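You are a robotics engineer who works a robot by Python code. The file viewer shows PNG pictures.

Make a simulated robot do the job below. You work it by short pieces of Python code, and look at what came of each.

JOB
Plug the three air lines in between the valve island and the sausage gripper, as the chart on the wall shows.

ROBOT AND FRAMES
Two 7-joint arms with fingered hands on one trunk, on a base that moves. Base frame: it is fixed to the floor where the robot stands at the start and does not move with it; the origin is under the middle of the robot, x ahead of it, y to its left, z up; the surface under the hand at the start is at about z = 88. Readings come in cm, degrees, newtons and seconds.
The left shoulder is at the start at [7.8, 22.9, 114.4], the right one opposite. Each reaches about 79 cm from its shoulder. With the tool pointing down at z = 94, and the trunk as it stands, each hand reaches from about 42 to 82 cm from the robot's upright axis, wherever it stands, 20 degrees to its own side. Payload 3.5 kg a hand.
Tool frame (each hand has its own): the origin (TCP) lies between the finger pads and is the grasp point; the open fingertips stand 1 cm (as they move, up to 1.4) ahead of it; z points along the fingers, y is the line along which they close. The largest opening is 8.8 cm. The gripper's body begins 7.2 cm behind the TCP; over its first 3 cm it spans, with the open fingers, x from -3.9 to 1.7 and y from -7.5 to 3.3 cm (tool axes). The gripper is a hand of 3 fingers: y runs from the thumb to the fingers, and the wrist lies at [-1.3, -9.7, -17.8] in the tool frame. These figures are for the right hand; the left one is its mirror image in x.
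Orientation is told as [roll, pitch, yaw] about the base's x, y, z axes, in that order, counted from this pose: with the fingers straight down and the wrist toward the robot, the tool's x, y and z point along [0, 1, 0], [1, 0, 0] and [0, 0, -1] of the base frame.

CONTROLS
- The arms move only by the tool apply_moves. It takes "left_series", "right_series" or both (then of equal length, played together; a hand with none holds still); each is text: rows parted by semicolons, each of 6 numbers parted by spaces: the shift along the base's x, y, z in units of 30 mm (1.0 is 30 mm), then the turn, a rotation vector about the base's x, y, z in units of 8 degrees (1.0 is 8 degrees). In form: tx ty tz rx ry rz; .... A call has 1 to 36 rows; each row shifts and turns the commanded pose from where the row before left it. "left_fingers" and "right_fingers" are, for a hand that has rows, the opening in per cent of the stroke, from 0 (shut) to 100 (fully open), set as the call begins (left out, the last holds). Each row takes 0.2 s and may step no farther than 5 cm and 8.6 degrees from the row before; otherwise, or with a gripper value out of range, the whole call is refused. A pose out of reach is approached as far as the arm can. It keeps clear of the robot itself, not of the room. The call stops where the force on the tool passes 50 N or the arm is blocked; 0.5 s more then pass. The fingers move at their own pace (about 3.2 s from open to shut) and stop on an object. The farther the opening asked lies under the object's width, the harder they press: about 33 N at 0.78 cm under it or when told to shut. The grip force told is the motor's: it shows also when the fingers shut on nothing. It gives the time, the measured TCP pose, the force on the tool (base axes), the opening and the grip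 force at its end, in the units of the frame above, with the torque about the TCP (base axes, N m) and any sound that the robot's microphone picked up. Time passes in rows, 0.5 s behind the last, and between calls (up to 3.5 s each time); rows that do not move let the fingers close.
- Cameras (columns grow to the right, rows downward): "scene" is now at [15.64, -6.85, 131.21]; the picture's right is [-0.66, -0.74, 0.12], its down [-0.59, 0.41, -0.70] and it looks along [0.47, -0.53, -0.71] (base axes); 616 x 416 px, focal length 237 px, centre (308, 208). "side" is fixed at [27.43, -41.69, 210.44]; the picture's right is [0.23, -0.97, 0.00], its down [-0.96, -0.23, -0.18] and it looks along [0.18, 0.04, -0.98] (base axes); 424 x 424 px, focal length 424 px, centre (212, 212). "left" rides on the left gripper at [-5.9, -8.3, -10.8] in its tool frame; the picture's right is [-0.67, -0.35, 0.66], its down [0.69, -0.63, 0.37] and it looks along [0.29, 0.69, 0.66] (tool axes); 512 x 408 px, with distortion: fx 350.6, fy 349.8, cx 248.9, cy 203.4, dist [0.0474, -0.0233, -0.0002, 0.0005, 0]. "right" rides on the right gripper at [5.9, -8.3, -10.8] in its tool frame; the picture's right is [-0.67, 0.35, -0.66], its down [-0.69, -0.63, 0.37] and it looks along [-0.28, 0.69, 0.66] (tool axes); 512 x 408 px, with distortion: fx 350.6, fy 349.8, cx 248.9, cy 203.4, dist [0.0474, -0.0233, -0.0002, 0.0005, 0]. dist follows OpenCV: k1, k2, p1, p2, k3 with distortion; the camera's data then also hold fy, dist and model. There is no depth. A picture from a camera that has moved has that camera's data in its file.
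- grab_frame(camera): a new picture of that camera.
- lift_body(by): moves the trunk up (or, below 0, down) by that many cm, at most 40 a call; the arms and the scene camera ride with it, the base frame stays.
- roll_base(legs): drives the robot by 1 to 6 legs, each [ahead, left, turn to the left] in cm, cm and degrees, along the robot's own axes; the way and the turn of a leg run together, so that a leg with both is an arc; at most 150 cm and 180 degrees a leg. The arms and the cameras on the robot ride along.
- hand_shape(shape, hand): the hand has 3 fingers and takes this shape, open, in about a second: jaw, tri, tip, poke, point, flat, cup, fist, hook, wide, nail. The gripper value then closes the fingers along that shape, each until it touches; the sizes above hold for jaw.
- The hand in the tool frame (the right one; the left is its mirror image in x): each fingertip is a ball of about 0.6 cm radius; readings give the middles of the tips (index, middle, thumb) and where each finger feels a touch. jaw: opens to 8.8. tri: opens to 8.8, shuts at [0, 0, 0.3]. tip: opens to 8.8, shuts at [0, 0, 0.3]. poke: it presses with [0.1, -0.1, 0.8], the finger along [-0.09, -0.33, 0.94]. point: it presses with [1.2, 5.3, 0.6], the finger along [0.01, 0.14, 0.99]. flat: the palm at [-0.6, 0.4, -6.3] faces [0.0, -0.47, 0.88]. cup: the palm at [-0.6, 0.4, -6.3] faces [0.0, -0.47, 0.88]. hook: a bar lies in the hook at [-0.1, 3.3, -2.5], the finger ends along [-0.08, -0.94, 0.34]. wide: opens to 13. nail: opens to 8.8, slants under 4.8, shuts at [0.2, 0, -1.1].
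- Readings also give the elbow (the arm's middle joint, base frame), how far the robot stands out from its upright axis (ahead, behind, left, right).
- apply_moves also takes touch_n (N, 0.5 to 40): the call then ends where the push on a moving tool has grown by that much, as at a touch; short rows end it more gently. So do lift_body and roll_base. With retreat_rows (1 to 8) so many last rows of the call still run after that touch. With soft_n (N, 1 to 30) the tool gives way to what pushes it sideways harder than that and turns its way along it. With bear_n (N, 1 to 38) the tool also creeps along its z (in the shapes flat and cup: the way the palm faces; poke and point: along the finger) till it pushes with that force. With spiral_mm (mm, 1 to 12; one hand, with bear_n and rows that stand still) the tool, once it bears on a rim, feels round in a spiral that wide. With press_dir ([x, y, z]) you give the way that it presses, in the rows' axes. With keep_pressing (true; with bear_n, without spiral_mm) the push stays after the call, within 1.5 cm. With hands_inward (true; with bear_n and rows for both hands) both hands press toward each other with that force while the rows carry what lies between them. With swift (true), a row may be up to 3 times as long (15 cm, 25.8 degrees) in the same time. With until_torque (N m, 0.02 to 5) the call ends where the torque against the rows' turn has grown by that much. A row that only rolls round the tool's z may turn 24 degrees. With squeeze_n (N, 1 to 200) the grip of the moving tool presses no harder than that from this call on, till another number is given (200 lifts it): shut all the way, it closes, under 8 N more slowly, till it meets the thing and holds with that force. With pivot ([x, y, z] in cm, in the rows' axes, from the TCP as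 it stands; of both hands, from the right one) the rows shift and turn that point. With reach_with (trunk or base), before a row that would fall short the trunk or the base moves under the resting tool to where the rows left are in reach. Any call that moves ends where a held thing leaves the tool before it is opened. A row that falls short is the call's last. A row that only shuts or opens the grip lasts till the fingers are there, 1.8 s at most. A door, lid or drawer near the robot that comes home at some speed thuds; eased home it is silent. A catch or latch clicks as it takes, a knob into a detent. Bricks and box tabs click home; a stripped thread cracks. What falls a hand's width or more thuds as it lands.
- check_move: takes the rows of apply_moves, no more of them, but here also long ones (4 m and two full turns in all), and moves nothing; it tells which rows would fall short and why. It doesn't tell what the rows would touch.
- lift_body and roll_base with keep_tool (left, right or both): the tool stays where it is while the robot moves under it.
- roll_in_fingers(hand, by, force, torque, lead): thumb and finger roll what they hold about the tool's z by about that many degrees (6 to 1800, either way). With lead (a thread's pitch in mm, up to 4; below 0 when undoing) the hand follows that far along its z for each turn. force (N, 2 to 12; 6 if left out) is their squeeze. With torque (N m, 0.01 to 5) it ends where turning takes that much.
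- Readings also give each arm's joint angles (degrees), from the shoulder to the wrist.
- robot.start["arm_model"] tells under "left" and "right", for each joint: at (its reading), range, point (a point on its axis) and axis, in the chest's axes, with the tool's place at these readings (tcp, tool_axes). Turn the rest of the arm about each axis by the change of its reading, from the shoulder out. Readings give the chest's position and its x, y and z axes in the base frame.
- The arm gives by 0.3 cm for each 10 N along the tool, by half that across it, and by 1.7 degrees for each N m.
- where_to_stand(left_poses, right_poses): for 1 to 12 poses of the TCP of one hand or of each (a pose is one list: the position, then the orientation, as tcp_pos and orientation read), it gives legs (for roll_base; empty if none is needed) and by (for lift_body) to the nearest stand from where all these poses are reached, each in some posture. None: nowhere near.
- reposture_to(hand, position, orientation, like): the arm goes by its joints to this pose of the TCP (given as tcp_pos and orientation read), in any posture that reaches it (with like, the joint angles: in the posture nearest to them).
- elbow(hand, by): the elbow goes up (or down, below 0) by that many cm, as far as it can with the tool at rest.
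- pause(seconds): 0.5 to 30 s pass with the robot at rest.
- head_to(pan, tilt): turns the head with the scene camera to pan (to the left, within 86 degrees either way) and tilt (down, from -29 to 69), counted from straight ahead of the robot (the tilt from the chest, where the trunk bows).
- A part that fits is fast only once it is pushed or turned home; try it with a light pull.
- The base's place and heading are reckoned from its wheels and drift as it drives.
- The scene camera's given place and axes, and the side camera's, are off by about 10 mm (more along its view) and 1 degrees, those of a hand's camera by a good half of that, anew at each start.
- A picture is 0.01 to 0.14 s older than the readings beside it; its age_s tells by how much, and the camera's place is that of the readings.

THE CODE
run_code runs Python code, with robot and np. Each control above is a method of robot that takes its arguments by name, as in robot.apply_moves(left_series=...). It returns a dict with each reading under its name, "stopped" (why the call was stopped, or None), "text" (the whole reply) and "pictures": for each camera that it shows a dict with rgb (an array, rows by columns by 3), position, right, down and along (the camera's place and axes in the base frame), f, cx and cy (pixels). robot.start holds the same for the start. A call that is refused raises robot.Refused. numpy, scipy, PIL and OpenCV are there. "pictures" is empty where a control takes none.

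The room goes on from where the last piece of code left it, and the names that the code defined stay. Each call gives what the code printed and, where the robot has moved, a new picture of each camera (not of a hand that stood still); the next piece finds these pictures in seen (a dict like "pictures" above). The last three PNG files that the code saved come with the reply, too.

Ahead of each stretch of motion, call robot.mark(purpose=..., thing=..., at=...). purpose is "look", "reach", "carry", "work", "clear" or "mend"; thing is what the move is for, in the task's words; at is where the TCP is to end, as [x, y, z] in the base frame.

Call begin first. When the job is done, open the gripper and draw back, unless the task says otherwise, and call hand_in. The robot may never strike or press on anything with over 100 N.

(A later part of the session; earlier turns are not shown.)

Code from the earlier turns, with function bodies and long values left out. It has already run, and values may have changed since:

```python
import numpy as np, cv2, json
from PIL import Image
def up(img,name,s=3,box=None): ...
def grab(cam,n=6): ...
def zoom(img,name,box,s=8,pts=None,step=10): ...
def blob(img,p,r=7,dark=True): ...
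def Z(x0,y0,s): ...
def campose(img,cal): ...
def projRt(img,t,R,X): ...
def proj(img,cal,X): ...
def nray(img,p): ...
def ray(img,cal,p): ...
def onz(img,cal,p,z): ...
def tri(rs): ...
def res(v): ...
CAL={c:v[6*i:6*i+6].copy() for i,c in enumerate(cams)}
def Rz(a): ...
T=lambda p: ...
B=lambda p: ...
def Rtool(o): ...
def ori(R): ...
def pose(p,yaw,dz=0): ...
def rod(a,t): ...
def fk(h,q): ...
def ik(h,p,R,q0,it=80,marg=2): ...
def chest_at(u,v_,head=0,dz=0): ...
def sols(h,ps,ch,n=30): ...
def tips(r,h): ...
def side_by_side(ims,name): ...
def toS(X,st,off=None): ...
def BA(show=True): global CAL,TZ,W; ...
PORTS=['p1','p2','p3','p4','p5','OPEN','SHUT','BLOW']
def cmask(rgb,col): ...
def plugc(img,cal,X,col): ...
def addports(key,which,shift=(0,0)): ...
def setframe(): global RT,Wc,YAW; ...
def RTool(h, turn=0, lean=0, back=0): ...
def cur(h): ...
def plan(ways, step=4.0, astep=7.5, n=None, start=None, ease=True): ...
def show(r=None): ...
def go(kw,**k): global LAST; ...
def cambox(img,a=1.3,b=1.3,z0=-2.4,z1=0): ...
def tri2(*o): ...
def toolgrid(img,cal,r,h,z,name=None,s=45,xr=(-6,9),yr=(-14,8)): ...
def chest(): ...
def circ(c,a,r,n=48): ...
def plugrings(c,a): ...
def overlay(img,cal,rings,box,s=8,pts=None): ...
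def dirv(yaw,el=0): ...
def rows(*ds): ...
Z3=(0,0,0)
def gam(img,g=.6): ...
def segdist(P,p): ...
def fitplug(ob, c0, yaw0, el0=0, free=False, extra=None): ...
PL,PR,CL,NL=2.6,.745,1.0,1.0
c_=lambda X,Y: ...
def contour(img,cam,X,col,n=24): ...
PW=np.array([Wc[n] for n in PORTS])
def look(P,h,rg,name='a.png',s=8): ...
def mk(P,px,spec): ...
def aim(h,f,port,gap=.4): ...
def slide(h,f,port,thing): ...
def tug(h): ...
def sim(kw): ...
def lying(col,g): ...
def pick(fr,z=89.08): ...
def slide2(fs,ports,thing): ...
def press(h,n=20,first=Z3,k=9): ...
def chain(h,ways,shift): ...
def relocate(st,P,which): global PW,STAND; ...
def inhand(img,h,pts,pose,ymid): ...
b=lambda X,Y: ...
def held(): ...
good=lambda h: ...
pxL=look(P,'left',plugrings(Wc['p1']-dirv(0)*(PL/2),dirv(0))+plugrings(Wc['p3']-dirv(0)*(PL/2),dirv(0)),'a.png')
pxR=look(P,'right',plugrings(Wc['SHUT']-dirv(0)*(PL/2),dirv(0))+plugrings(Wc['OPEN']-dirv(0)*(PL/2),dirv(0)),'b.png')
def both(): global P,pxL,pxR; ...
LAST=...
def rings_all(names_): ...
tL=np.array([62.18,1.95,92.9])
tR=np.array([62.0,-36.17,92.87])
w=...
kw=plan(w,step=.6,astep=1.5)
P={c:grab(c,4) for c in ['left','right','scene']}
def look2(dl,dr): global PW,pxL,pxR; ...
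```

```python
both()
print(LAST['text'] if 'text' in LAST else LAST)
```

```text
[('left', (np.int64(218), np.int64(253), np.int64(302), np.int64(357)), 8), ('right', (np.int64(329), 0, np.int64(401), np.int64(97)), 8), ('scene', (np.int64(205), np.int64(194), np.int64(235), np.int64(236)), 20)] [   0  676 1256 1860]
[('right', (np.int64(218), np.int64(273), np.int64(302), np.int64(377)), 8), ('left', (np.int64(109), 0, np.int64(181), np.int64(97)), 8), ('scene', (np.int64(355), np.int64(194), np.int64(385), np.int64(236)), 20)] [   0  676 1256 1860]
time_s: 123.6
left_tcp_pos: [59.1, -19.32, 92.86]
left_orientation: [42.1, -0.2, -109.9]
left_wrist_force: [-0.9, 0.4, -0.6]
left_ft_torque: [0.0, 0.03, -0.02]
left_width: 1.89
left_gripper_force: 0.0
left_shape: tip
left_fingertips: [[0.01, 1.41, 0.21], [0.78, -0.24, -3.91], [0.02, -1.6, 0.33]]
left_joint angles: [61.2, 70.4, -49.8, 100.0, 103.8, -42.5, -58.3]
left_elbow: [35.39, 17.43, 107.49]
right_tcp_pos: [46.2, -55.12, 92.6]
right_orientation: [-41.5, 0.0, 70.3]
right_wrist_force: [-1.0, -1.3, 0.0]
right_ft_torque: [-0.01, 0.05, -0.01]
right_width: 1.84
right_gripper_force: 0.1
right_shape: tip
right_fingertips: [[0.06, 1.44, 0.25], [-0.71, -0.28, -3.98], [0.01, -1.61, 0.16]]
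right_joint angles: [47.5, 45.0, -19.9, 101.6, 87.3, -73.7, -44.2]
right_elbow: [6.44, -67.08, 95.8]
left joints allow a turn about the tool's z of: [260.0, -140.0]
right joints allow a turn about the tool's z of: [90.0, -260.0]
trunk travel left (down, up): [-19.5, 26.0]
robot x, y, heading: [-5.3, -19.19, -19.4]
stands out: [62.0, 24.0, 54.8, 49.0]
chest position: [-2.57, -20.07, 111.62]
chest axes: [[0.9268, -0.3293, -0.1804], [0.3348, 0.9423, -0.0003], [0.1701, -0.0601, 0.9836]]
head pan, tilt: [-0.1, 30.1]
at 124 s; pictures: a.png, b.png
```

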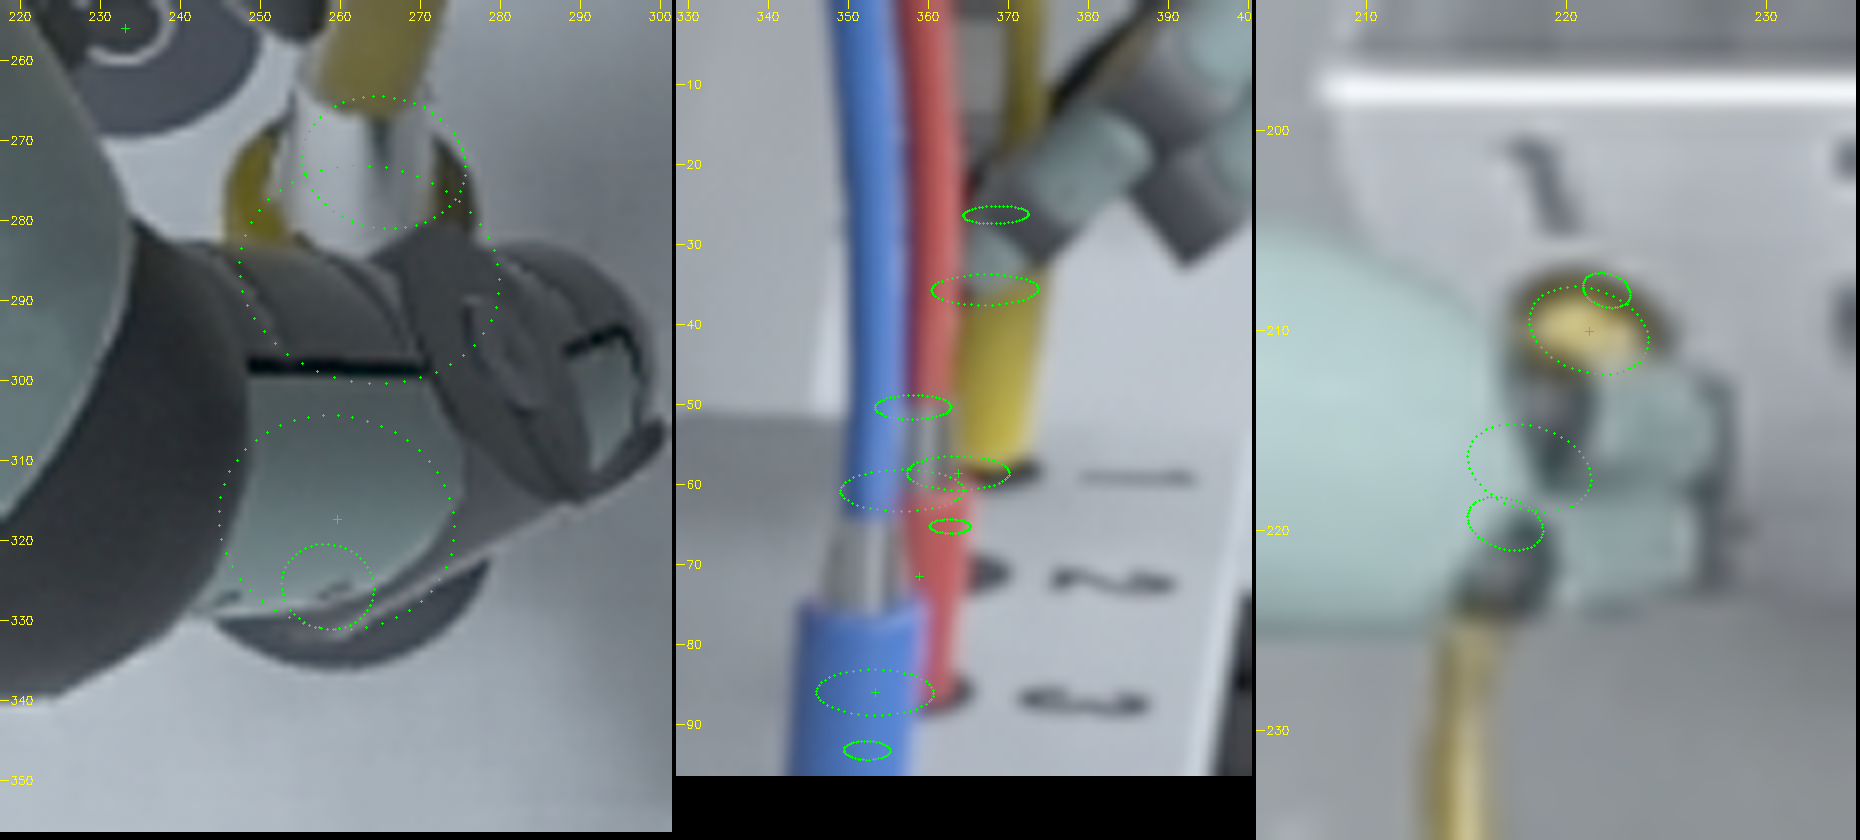

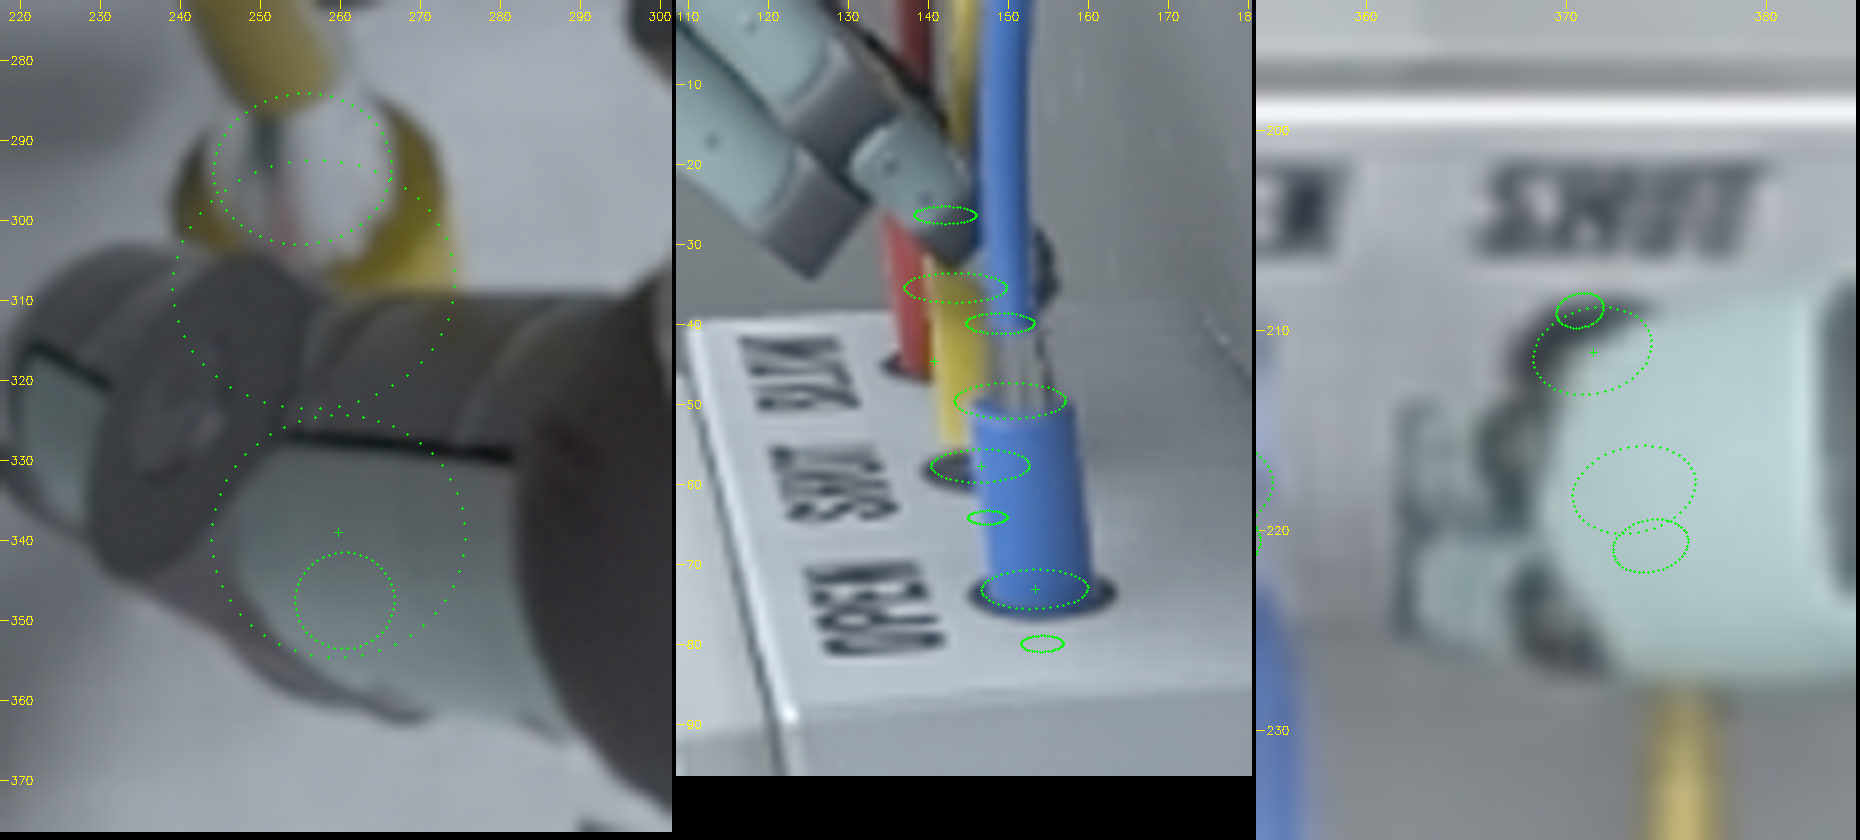

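```python
from PIL import Image
for c,n in [('left','a.png'),('right','b.png'),('scene','c.png')]:
    im=Image.fromarray(np.asarray(P[c]['rgb']).astype(np.uint8)); im=im.resize((im.width*3,im.height*3),Image.LANCZOS); im.save(n)
for h in ['left','right']:
    p,R=cur(h); print(h,T(p), [T(R[:,i]).round(2) for i in range(3)])
    for t in LAST[h+'_fingertips']: print('   ',T(p+R@np.array(t)).round(2))
```

```text
left [62.15  1.88 92.86] [array([0.74, 0.  , 0.67]), array([-0., -1.,  0.]), array([ 0.67, -0.  , -0.74])]
    [62.3   0.47 92.72]
    [60.11  2.14 96.28]
    [62.39  3.48 92.62]
right [ 62.16 -36.17  92.6 ] [array([-0.75, -0.  , -0.66]), array([-0.,  1.,  0.]), array([ 0.66,  0.  , -0.75])]
    [ 62.28 -34.73  92.37]
    [ 60.06 -36.46  96.05]
    [ 62.27 -37.78  92.47]
at 124 s; pictures: a.png, b.png, c.png
```

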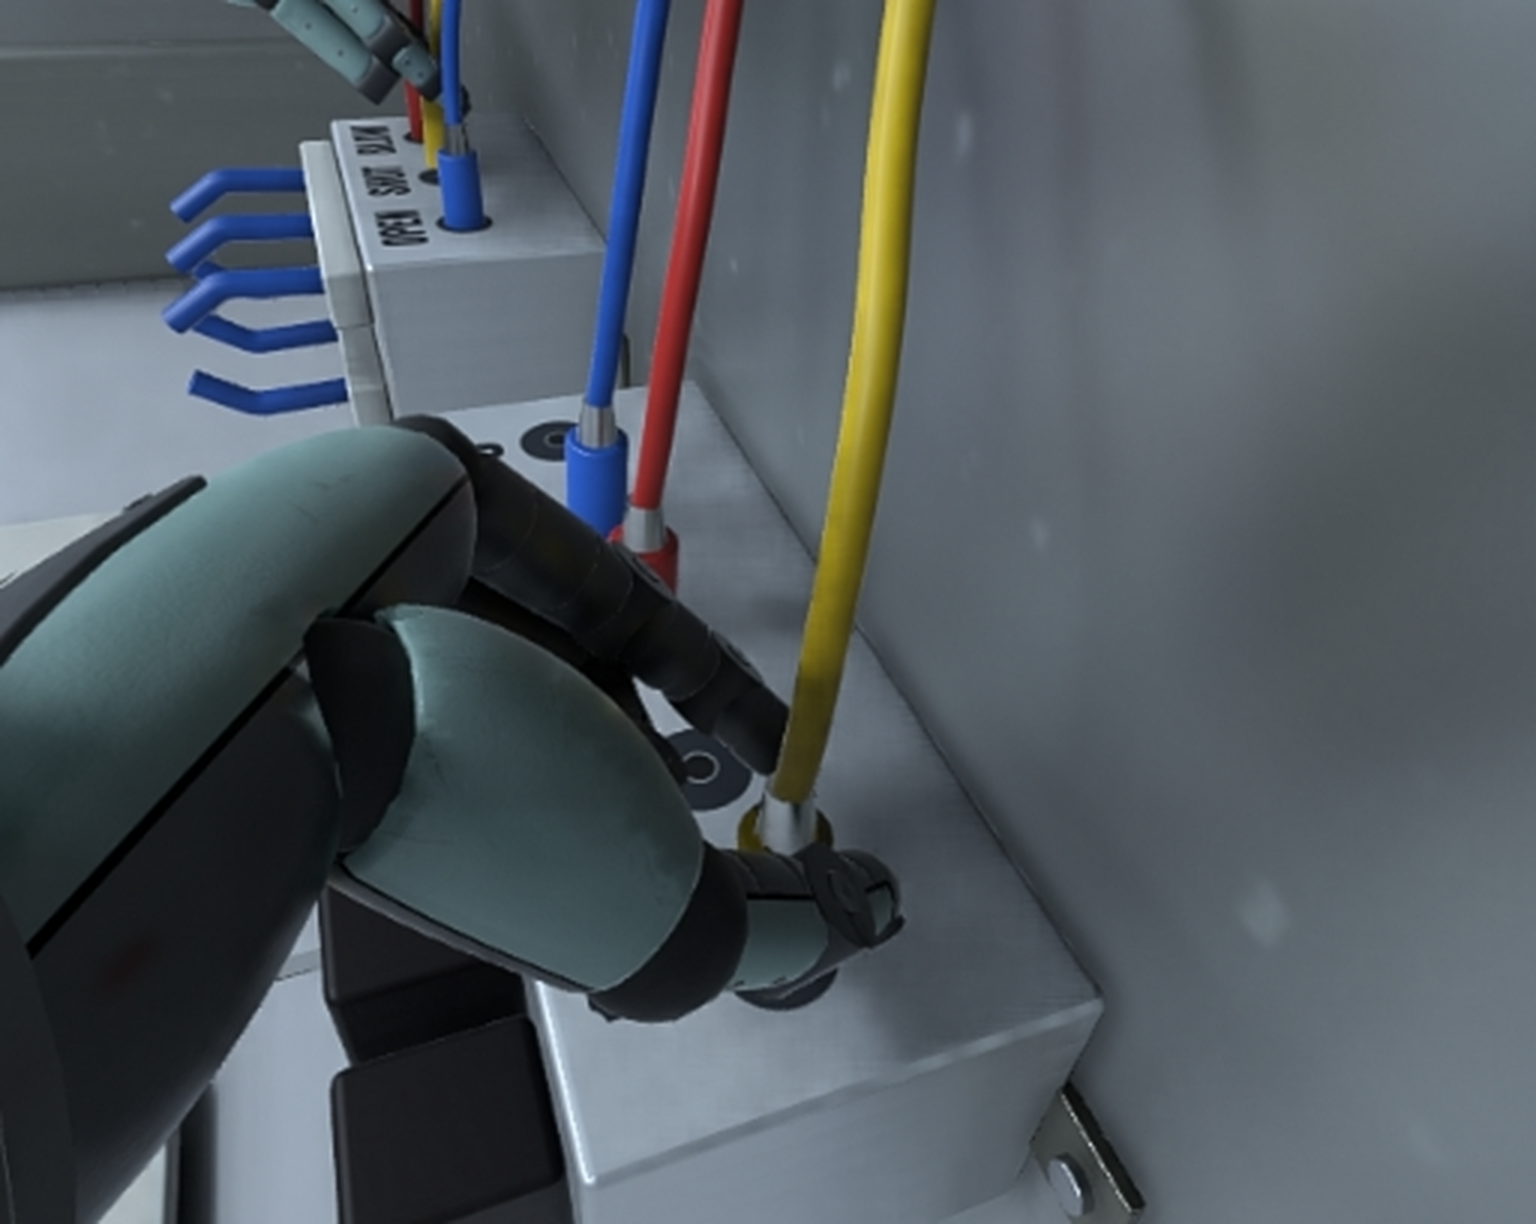

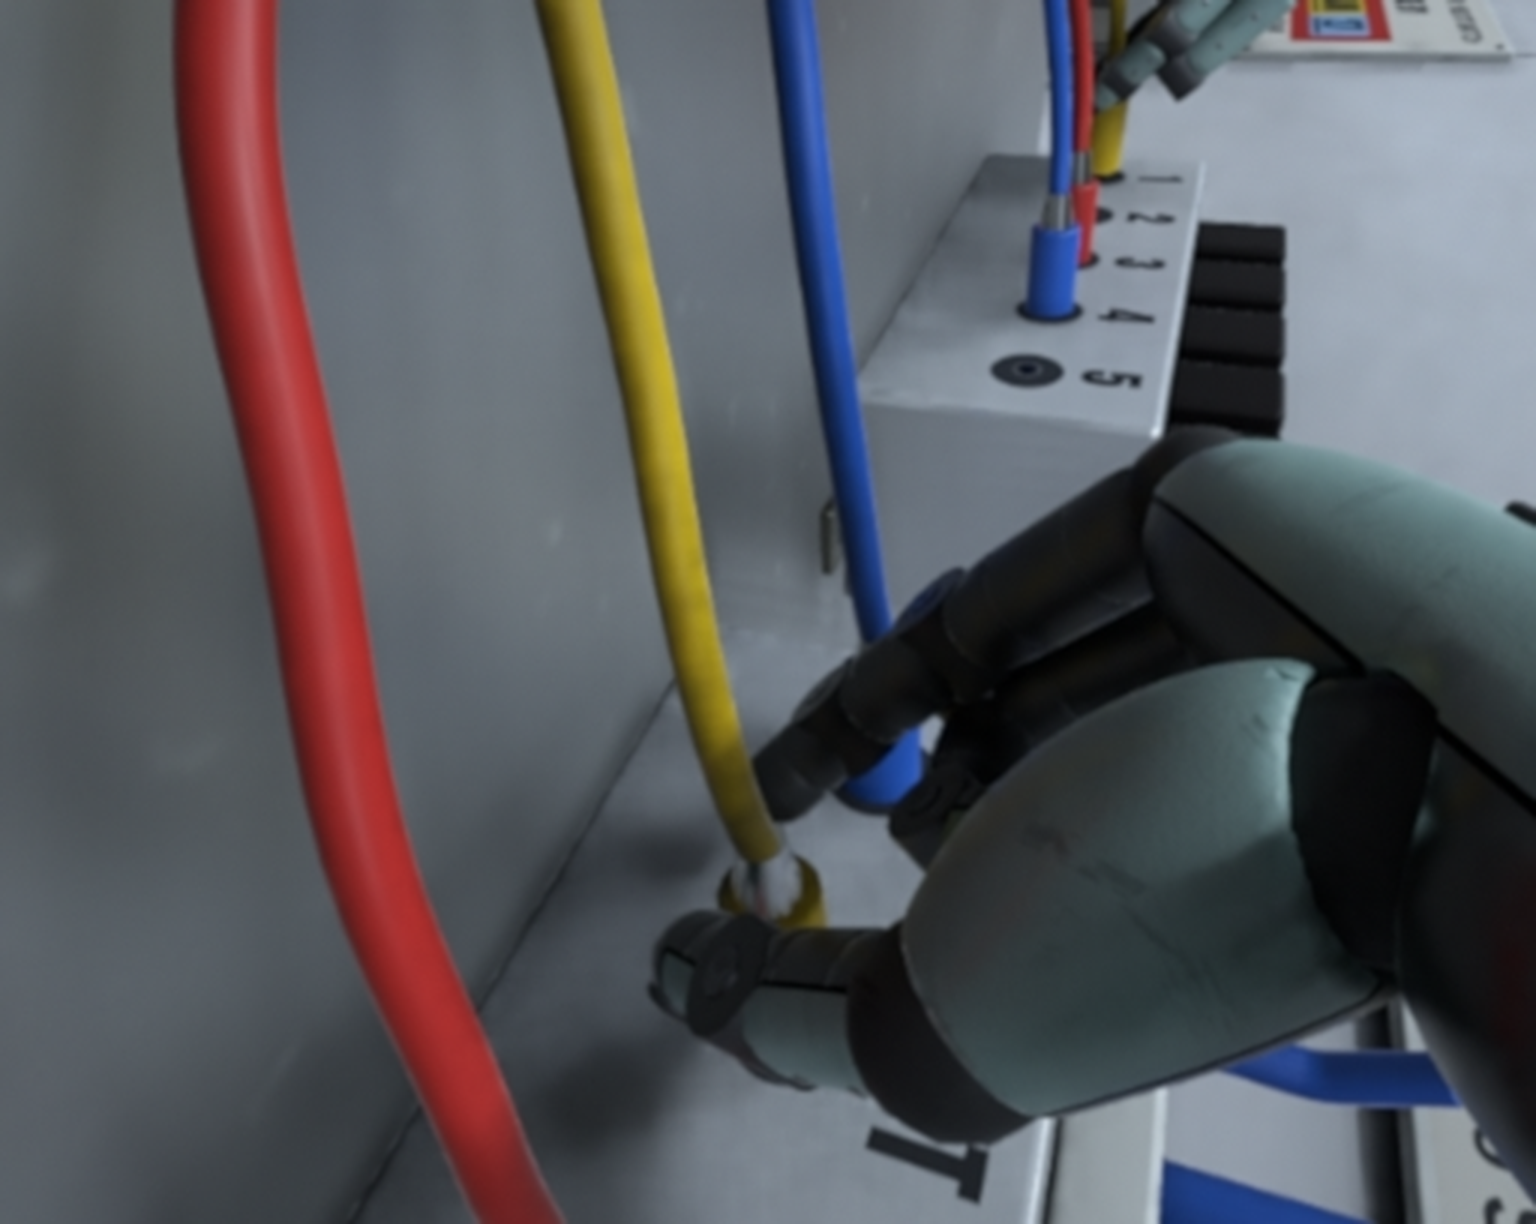

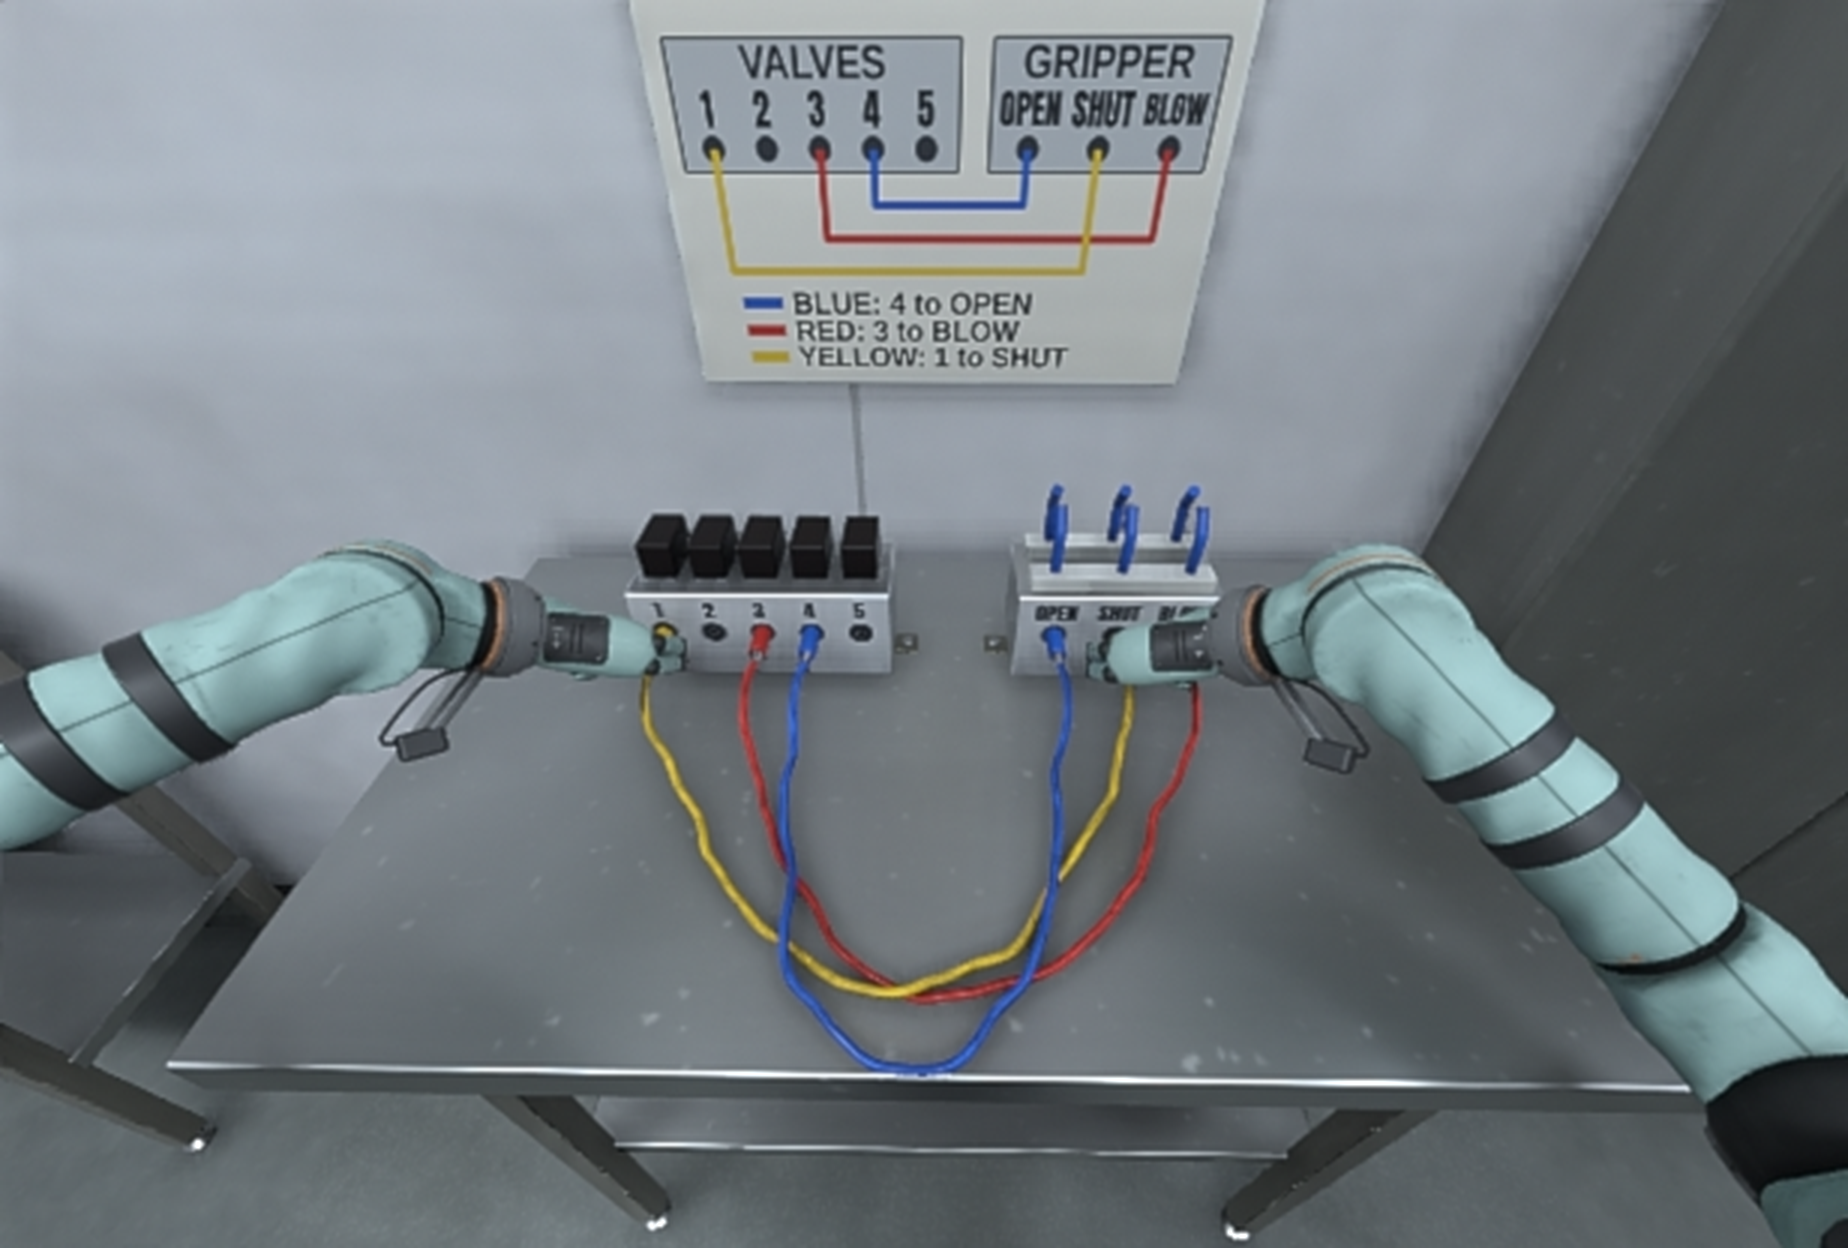

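```python
robot.mark(purpose='reach',thing='yellow air line plugs',at=[float(x) for x in B(np.array([62.15,1.95,93.0]))])
go(dict(left_series=rows((0,.05,.15),Z3,Z3,Z3,Z3,Z3),right_series=rows((-.1,0,.28),Z3,Z3,Z3,Z3,Z3)),left_fingers=0,right_fingers=0,squeeze_n=18)
both()
for h in ['left','right']:
    p,R=cur(h)
    for t in LAST[h+'_fingertips']: print('   ',T(p+R@np.array(t)).round(2))
```

```text
t 125.4 stopped: None {'left_mean force': [-0.15, 0.3, -0.08], 'left_touch': [[0.03, 0.39, 0.06], None, [0.09, -0.32, 0.15]], 'right_mean force': [-1.01, 0.45, 0.05], 'right_touch': [[0.1, 0.29, 0.41], None, [0.0, -0.53, 0.33]], "left joints allow a turn about the tool's z of": [260.0, -140.0], "right joints allow a turn about the tool's z of": [90.0, -260.0]}
left [62.26  2.08 92.88] [ 42.1   -0.2  -90.06] F [-0.32 -0.01 -1.  ] M [0.01 0.04 0.03] w 0.02 g 15.3 q [ 61.  70. -50. 100. 104. -42. -58.] tips [[-0.21, 0.61, 0.43], [0.76, -0.32, -4.56], [-0.04, -0.61, 0.16]]
right [ 61.95 -36.14  92.99] [-41.5    0.1   90.14] F [-1.39  0.03  0.6 ] M [-0.02 -0.02 -0.01] w 0.01 g 18.3 q [ 48.  45. -20. 102.  88. -74. -44.] tips [[0.12, 0.61, 0.4], [-0.62, -0.28, -4.72], [-0.04, -0.93, 0.24]]
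[('left', (np.int64(223), np.int64(248), np.int64(307), np.int64(352)), 8), ('right', (np.int64(329), 0, np.int64(401), np.int64(102)), 8), ('scene', (np.int64(205), np.int64(194), np.int64(235), np.int64(236)), 20)] [   0  676 1256 1860]
[('right', (np.int64(208), np.int64(273), np.int64(292), np.int64(377)), 8), ('left', (np.int64(109), 0, np.int64(181), np.int64(97)), 8), ('scene', (np.int64(355), np.int64(194), np.int64(385), np.int64(236)), 20)] [   0  676 1256 1860]
    [62.39  1.47 92.42]
    [59.77  2.42 96.77]
    [62.34  2.69 92.73]
    [ 62.12 -35.53  92.61]
    [ 59.29 -36.42  96.94]
    [ 62.14 -37.07  92.84]
at 125 s; pictures: scene, right, left, side, a.png, b.png
```

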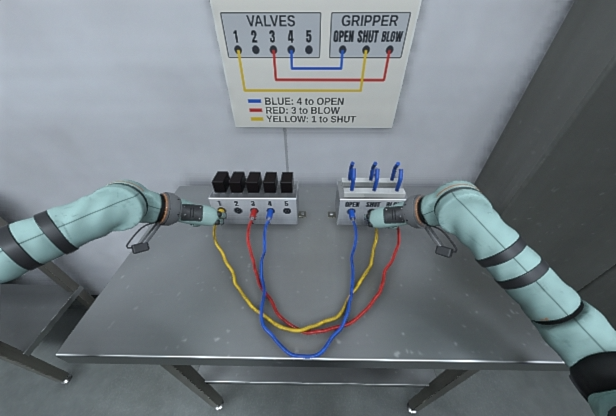

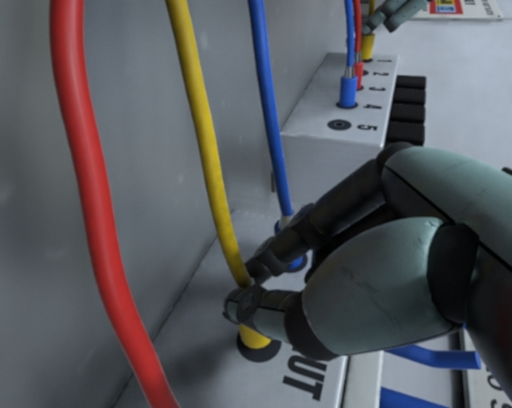

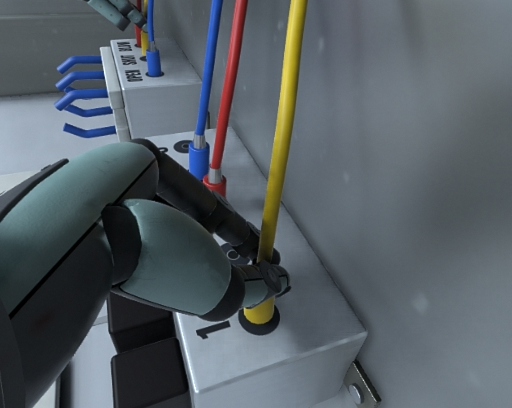

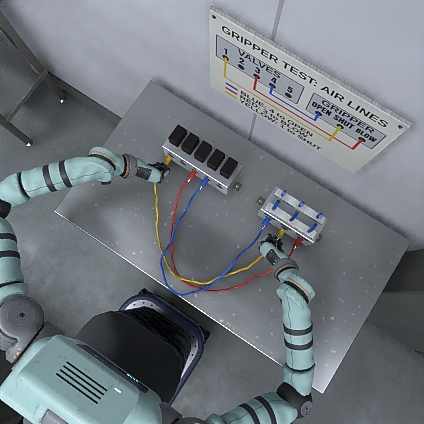

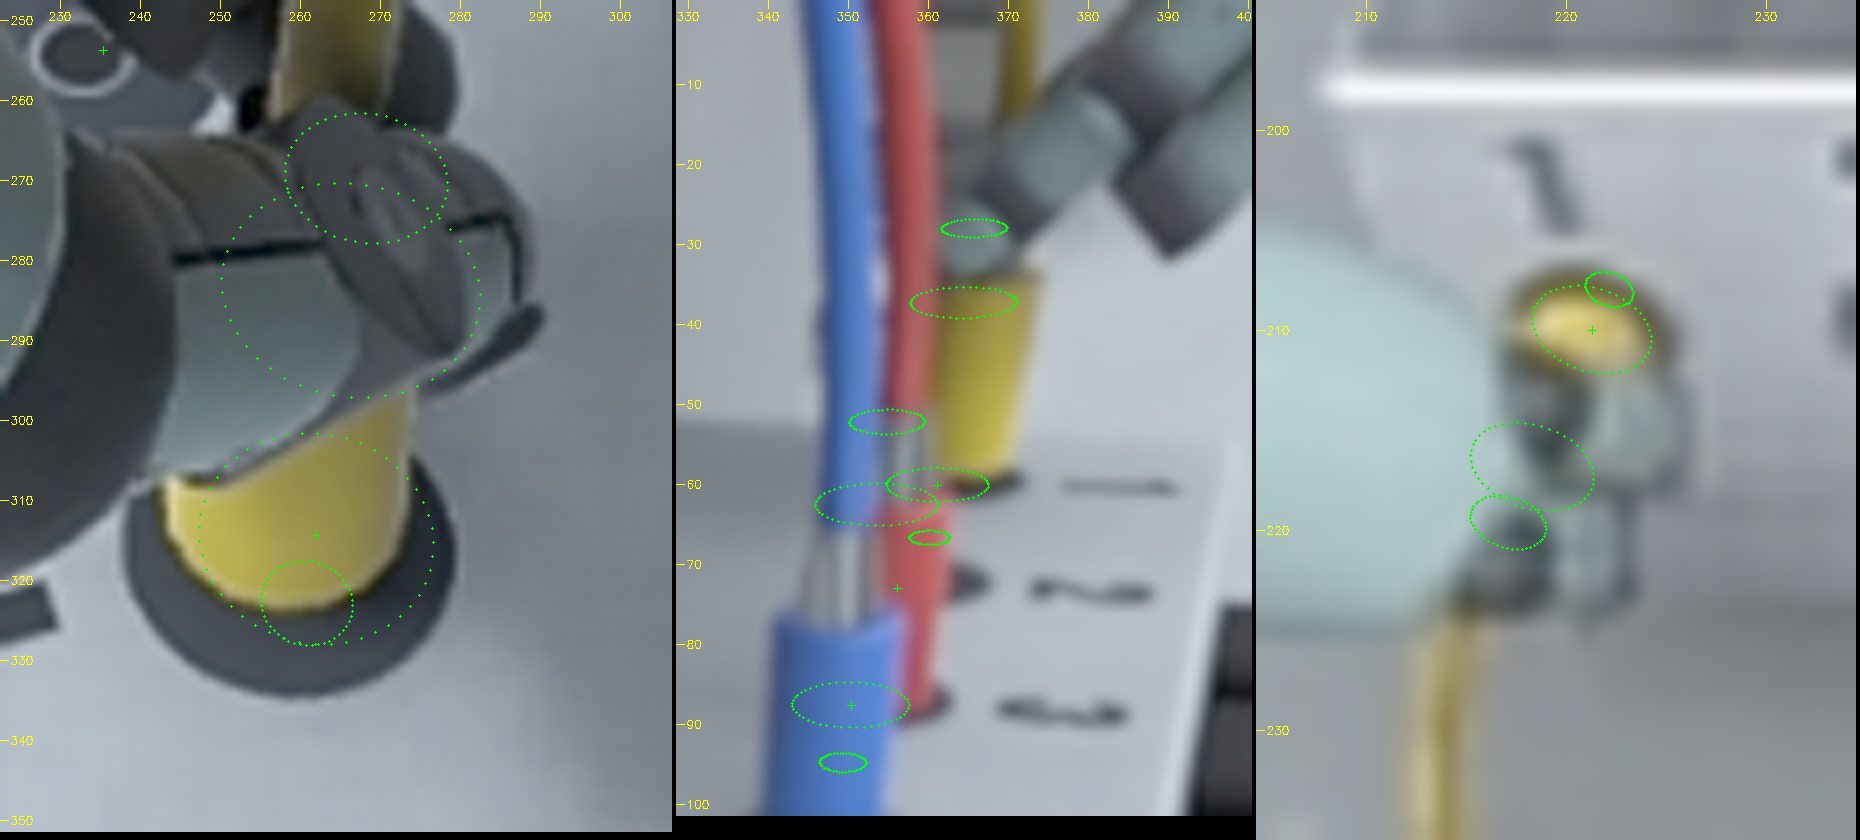

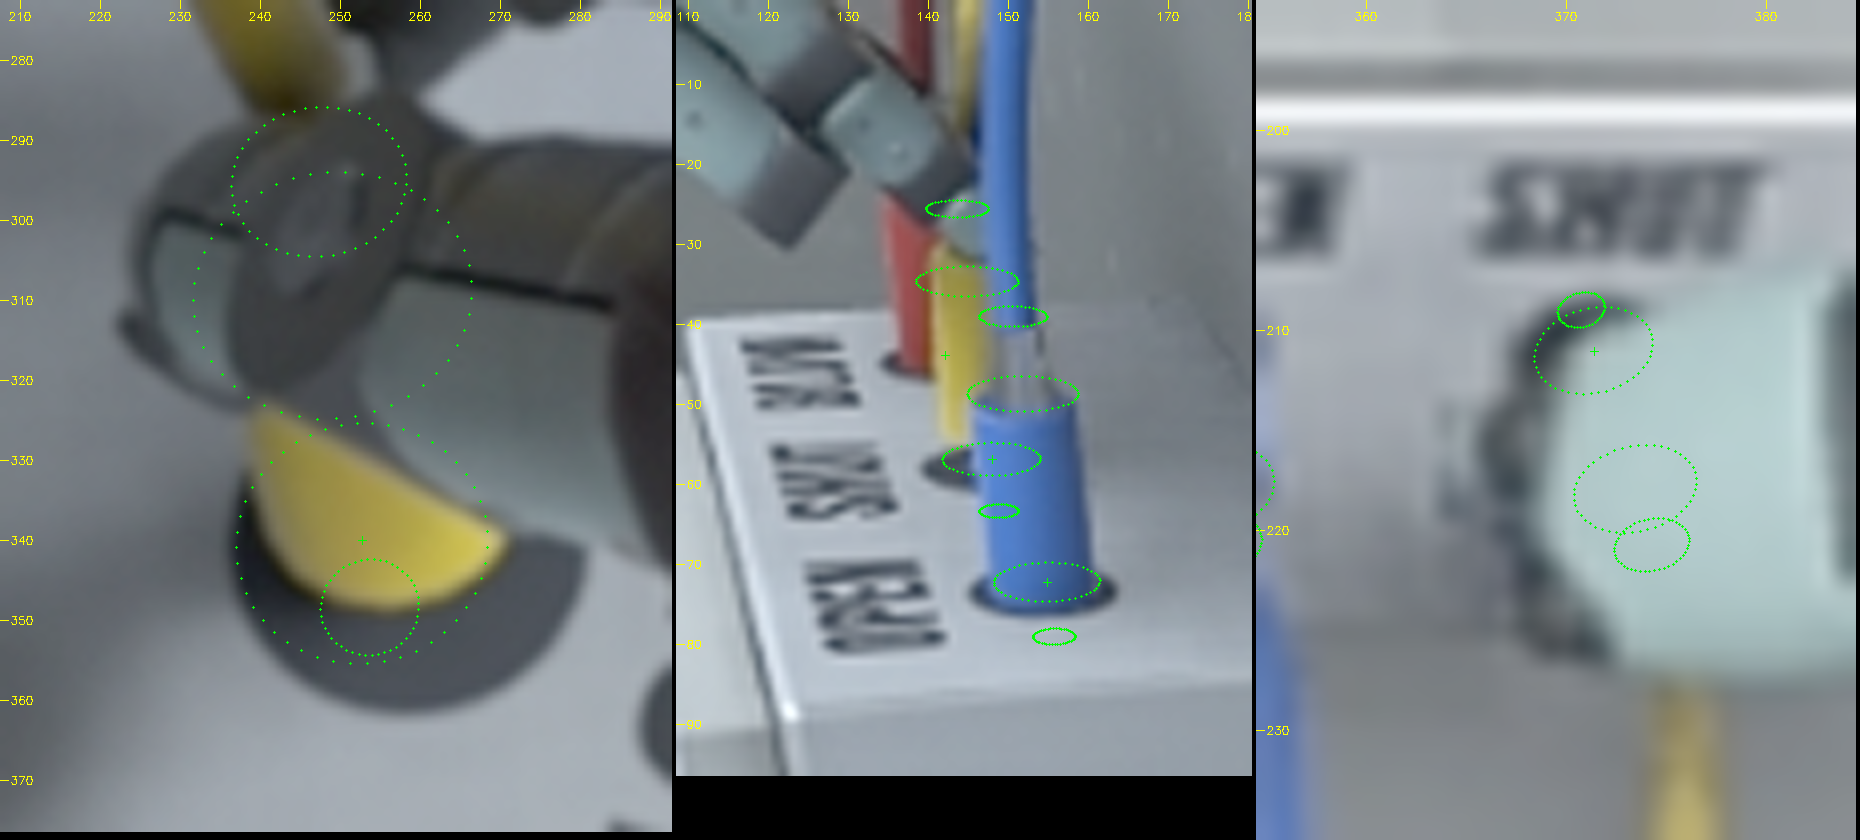

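```python
robot.mark(purpose='work',thing='yellow plug in valve port 1',at=[float(x) for x in B(np.array([62.8,2.1,92.9]))])
s=press('left',n=20,first=(.1,.03,.05),k=9)
print(s);print(LAST['text'][:600])
both()
```

```text
t 127.6 stopped: None {'left_mean force': [-15.47, 5.56, -0.02], 'left_touch': [[0.0, 0.25, 0.19], None, [-0.03, -0.4, -0.01]], 'right_mean force': [1.35, -0.56, 0.1], 'right_touch': [[0.16, 0.37, 0.37], None, [0.04, -0.47, 0.31]], "left joints allow a turn about the tool's z of": [250.0, -140.0]}
left [62.54  1.83 92.97] [ 41.8   -0.2  -90.16] F [-18.76   0.14   0.7 ] M [-0.01  0.06  0.01] w 0.07 g 18.3 q [ 62.  69. -50.  98. 105. -44. -60.] tips [[-0.22, 0.31, 0.29], [0.61, -0.18, -4.87], [-0.3, -0.54, 0.22]]
right [ 61.8  -36.16  92.92] [-41.7    0.    90.04] F [ 0.85  0.31 -0.9 ] M [ 0.01 -0.01  0.01] w 0.01 g 17.9 q [ 48.  45. -20. 101.  88. -74. -44.] tips [[0.12, 0.61, 0.4], [-0.6, -0.35, -4.82], [-0.04, -0.93, 0.24]]
False
time_s: 127.6
left_tcp_pos: [59.45, -19.5, 92.97]
left_orientation: [41.8, -0.2, -110.0]
left_wrist_force: [-17.6, 6.5, 0.7]
left_mean force: [-15.47, 5.56, -0.02]
left_ft_torque: [0.01, 0.06, 0.01]
left_width: 0.07
left_gripper_force: 18.3
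left_shape: tip
left_fingertips: [[-0.22, 0.31, 0.29], [0.61, -0.18, -4.87], [-0.3, -0.54, 0.22]]
left_touch: [[0.0, 0.25, 0.19], -, [-0.03, -0.4, -0.01]]
left_joint angles: [61.9, 69.1, -49.8, 97.8, 105.3, -43.7, -59.6]
left_elbow: [35.48, 16.7, 107.42]
right_tcp_pos: [45.86, -54.99, 92.92]
right_orientation: [-41.7, 0.0, 70.2]
right_wrist_force: [0.9, 0.0
[('left', (np.int64(223), np.int64(243), np.int64(307), np.int64(347)), 8), ('right', (np.int64(324), 0, np.int64(396), np.int64(102)), 8), ('scene', (np.int64(205), np.int64(194), np.int64(235), np.int64(236)), 20)] [   0  676 1256 1860]
[('right', (np.int64(208), np.int64(273), np.int64(292), np.int64(377)), 8), ('left', (np.int64(109), 0, np.int64(181), np.int64(97)), 8), ('scene', (np.int64(355), np.int64(194), np.int64(385), np.int64(236)), 20)] [   0  676 1256 1860]
at 128 s; pictures: scene, left, side, a.png, b.png
```

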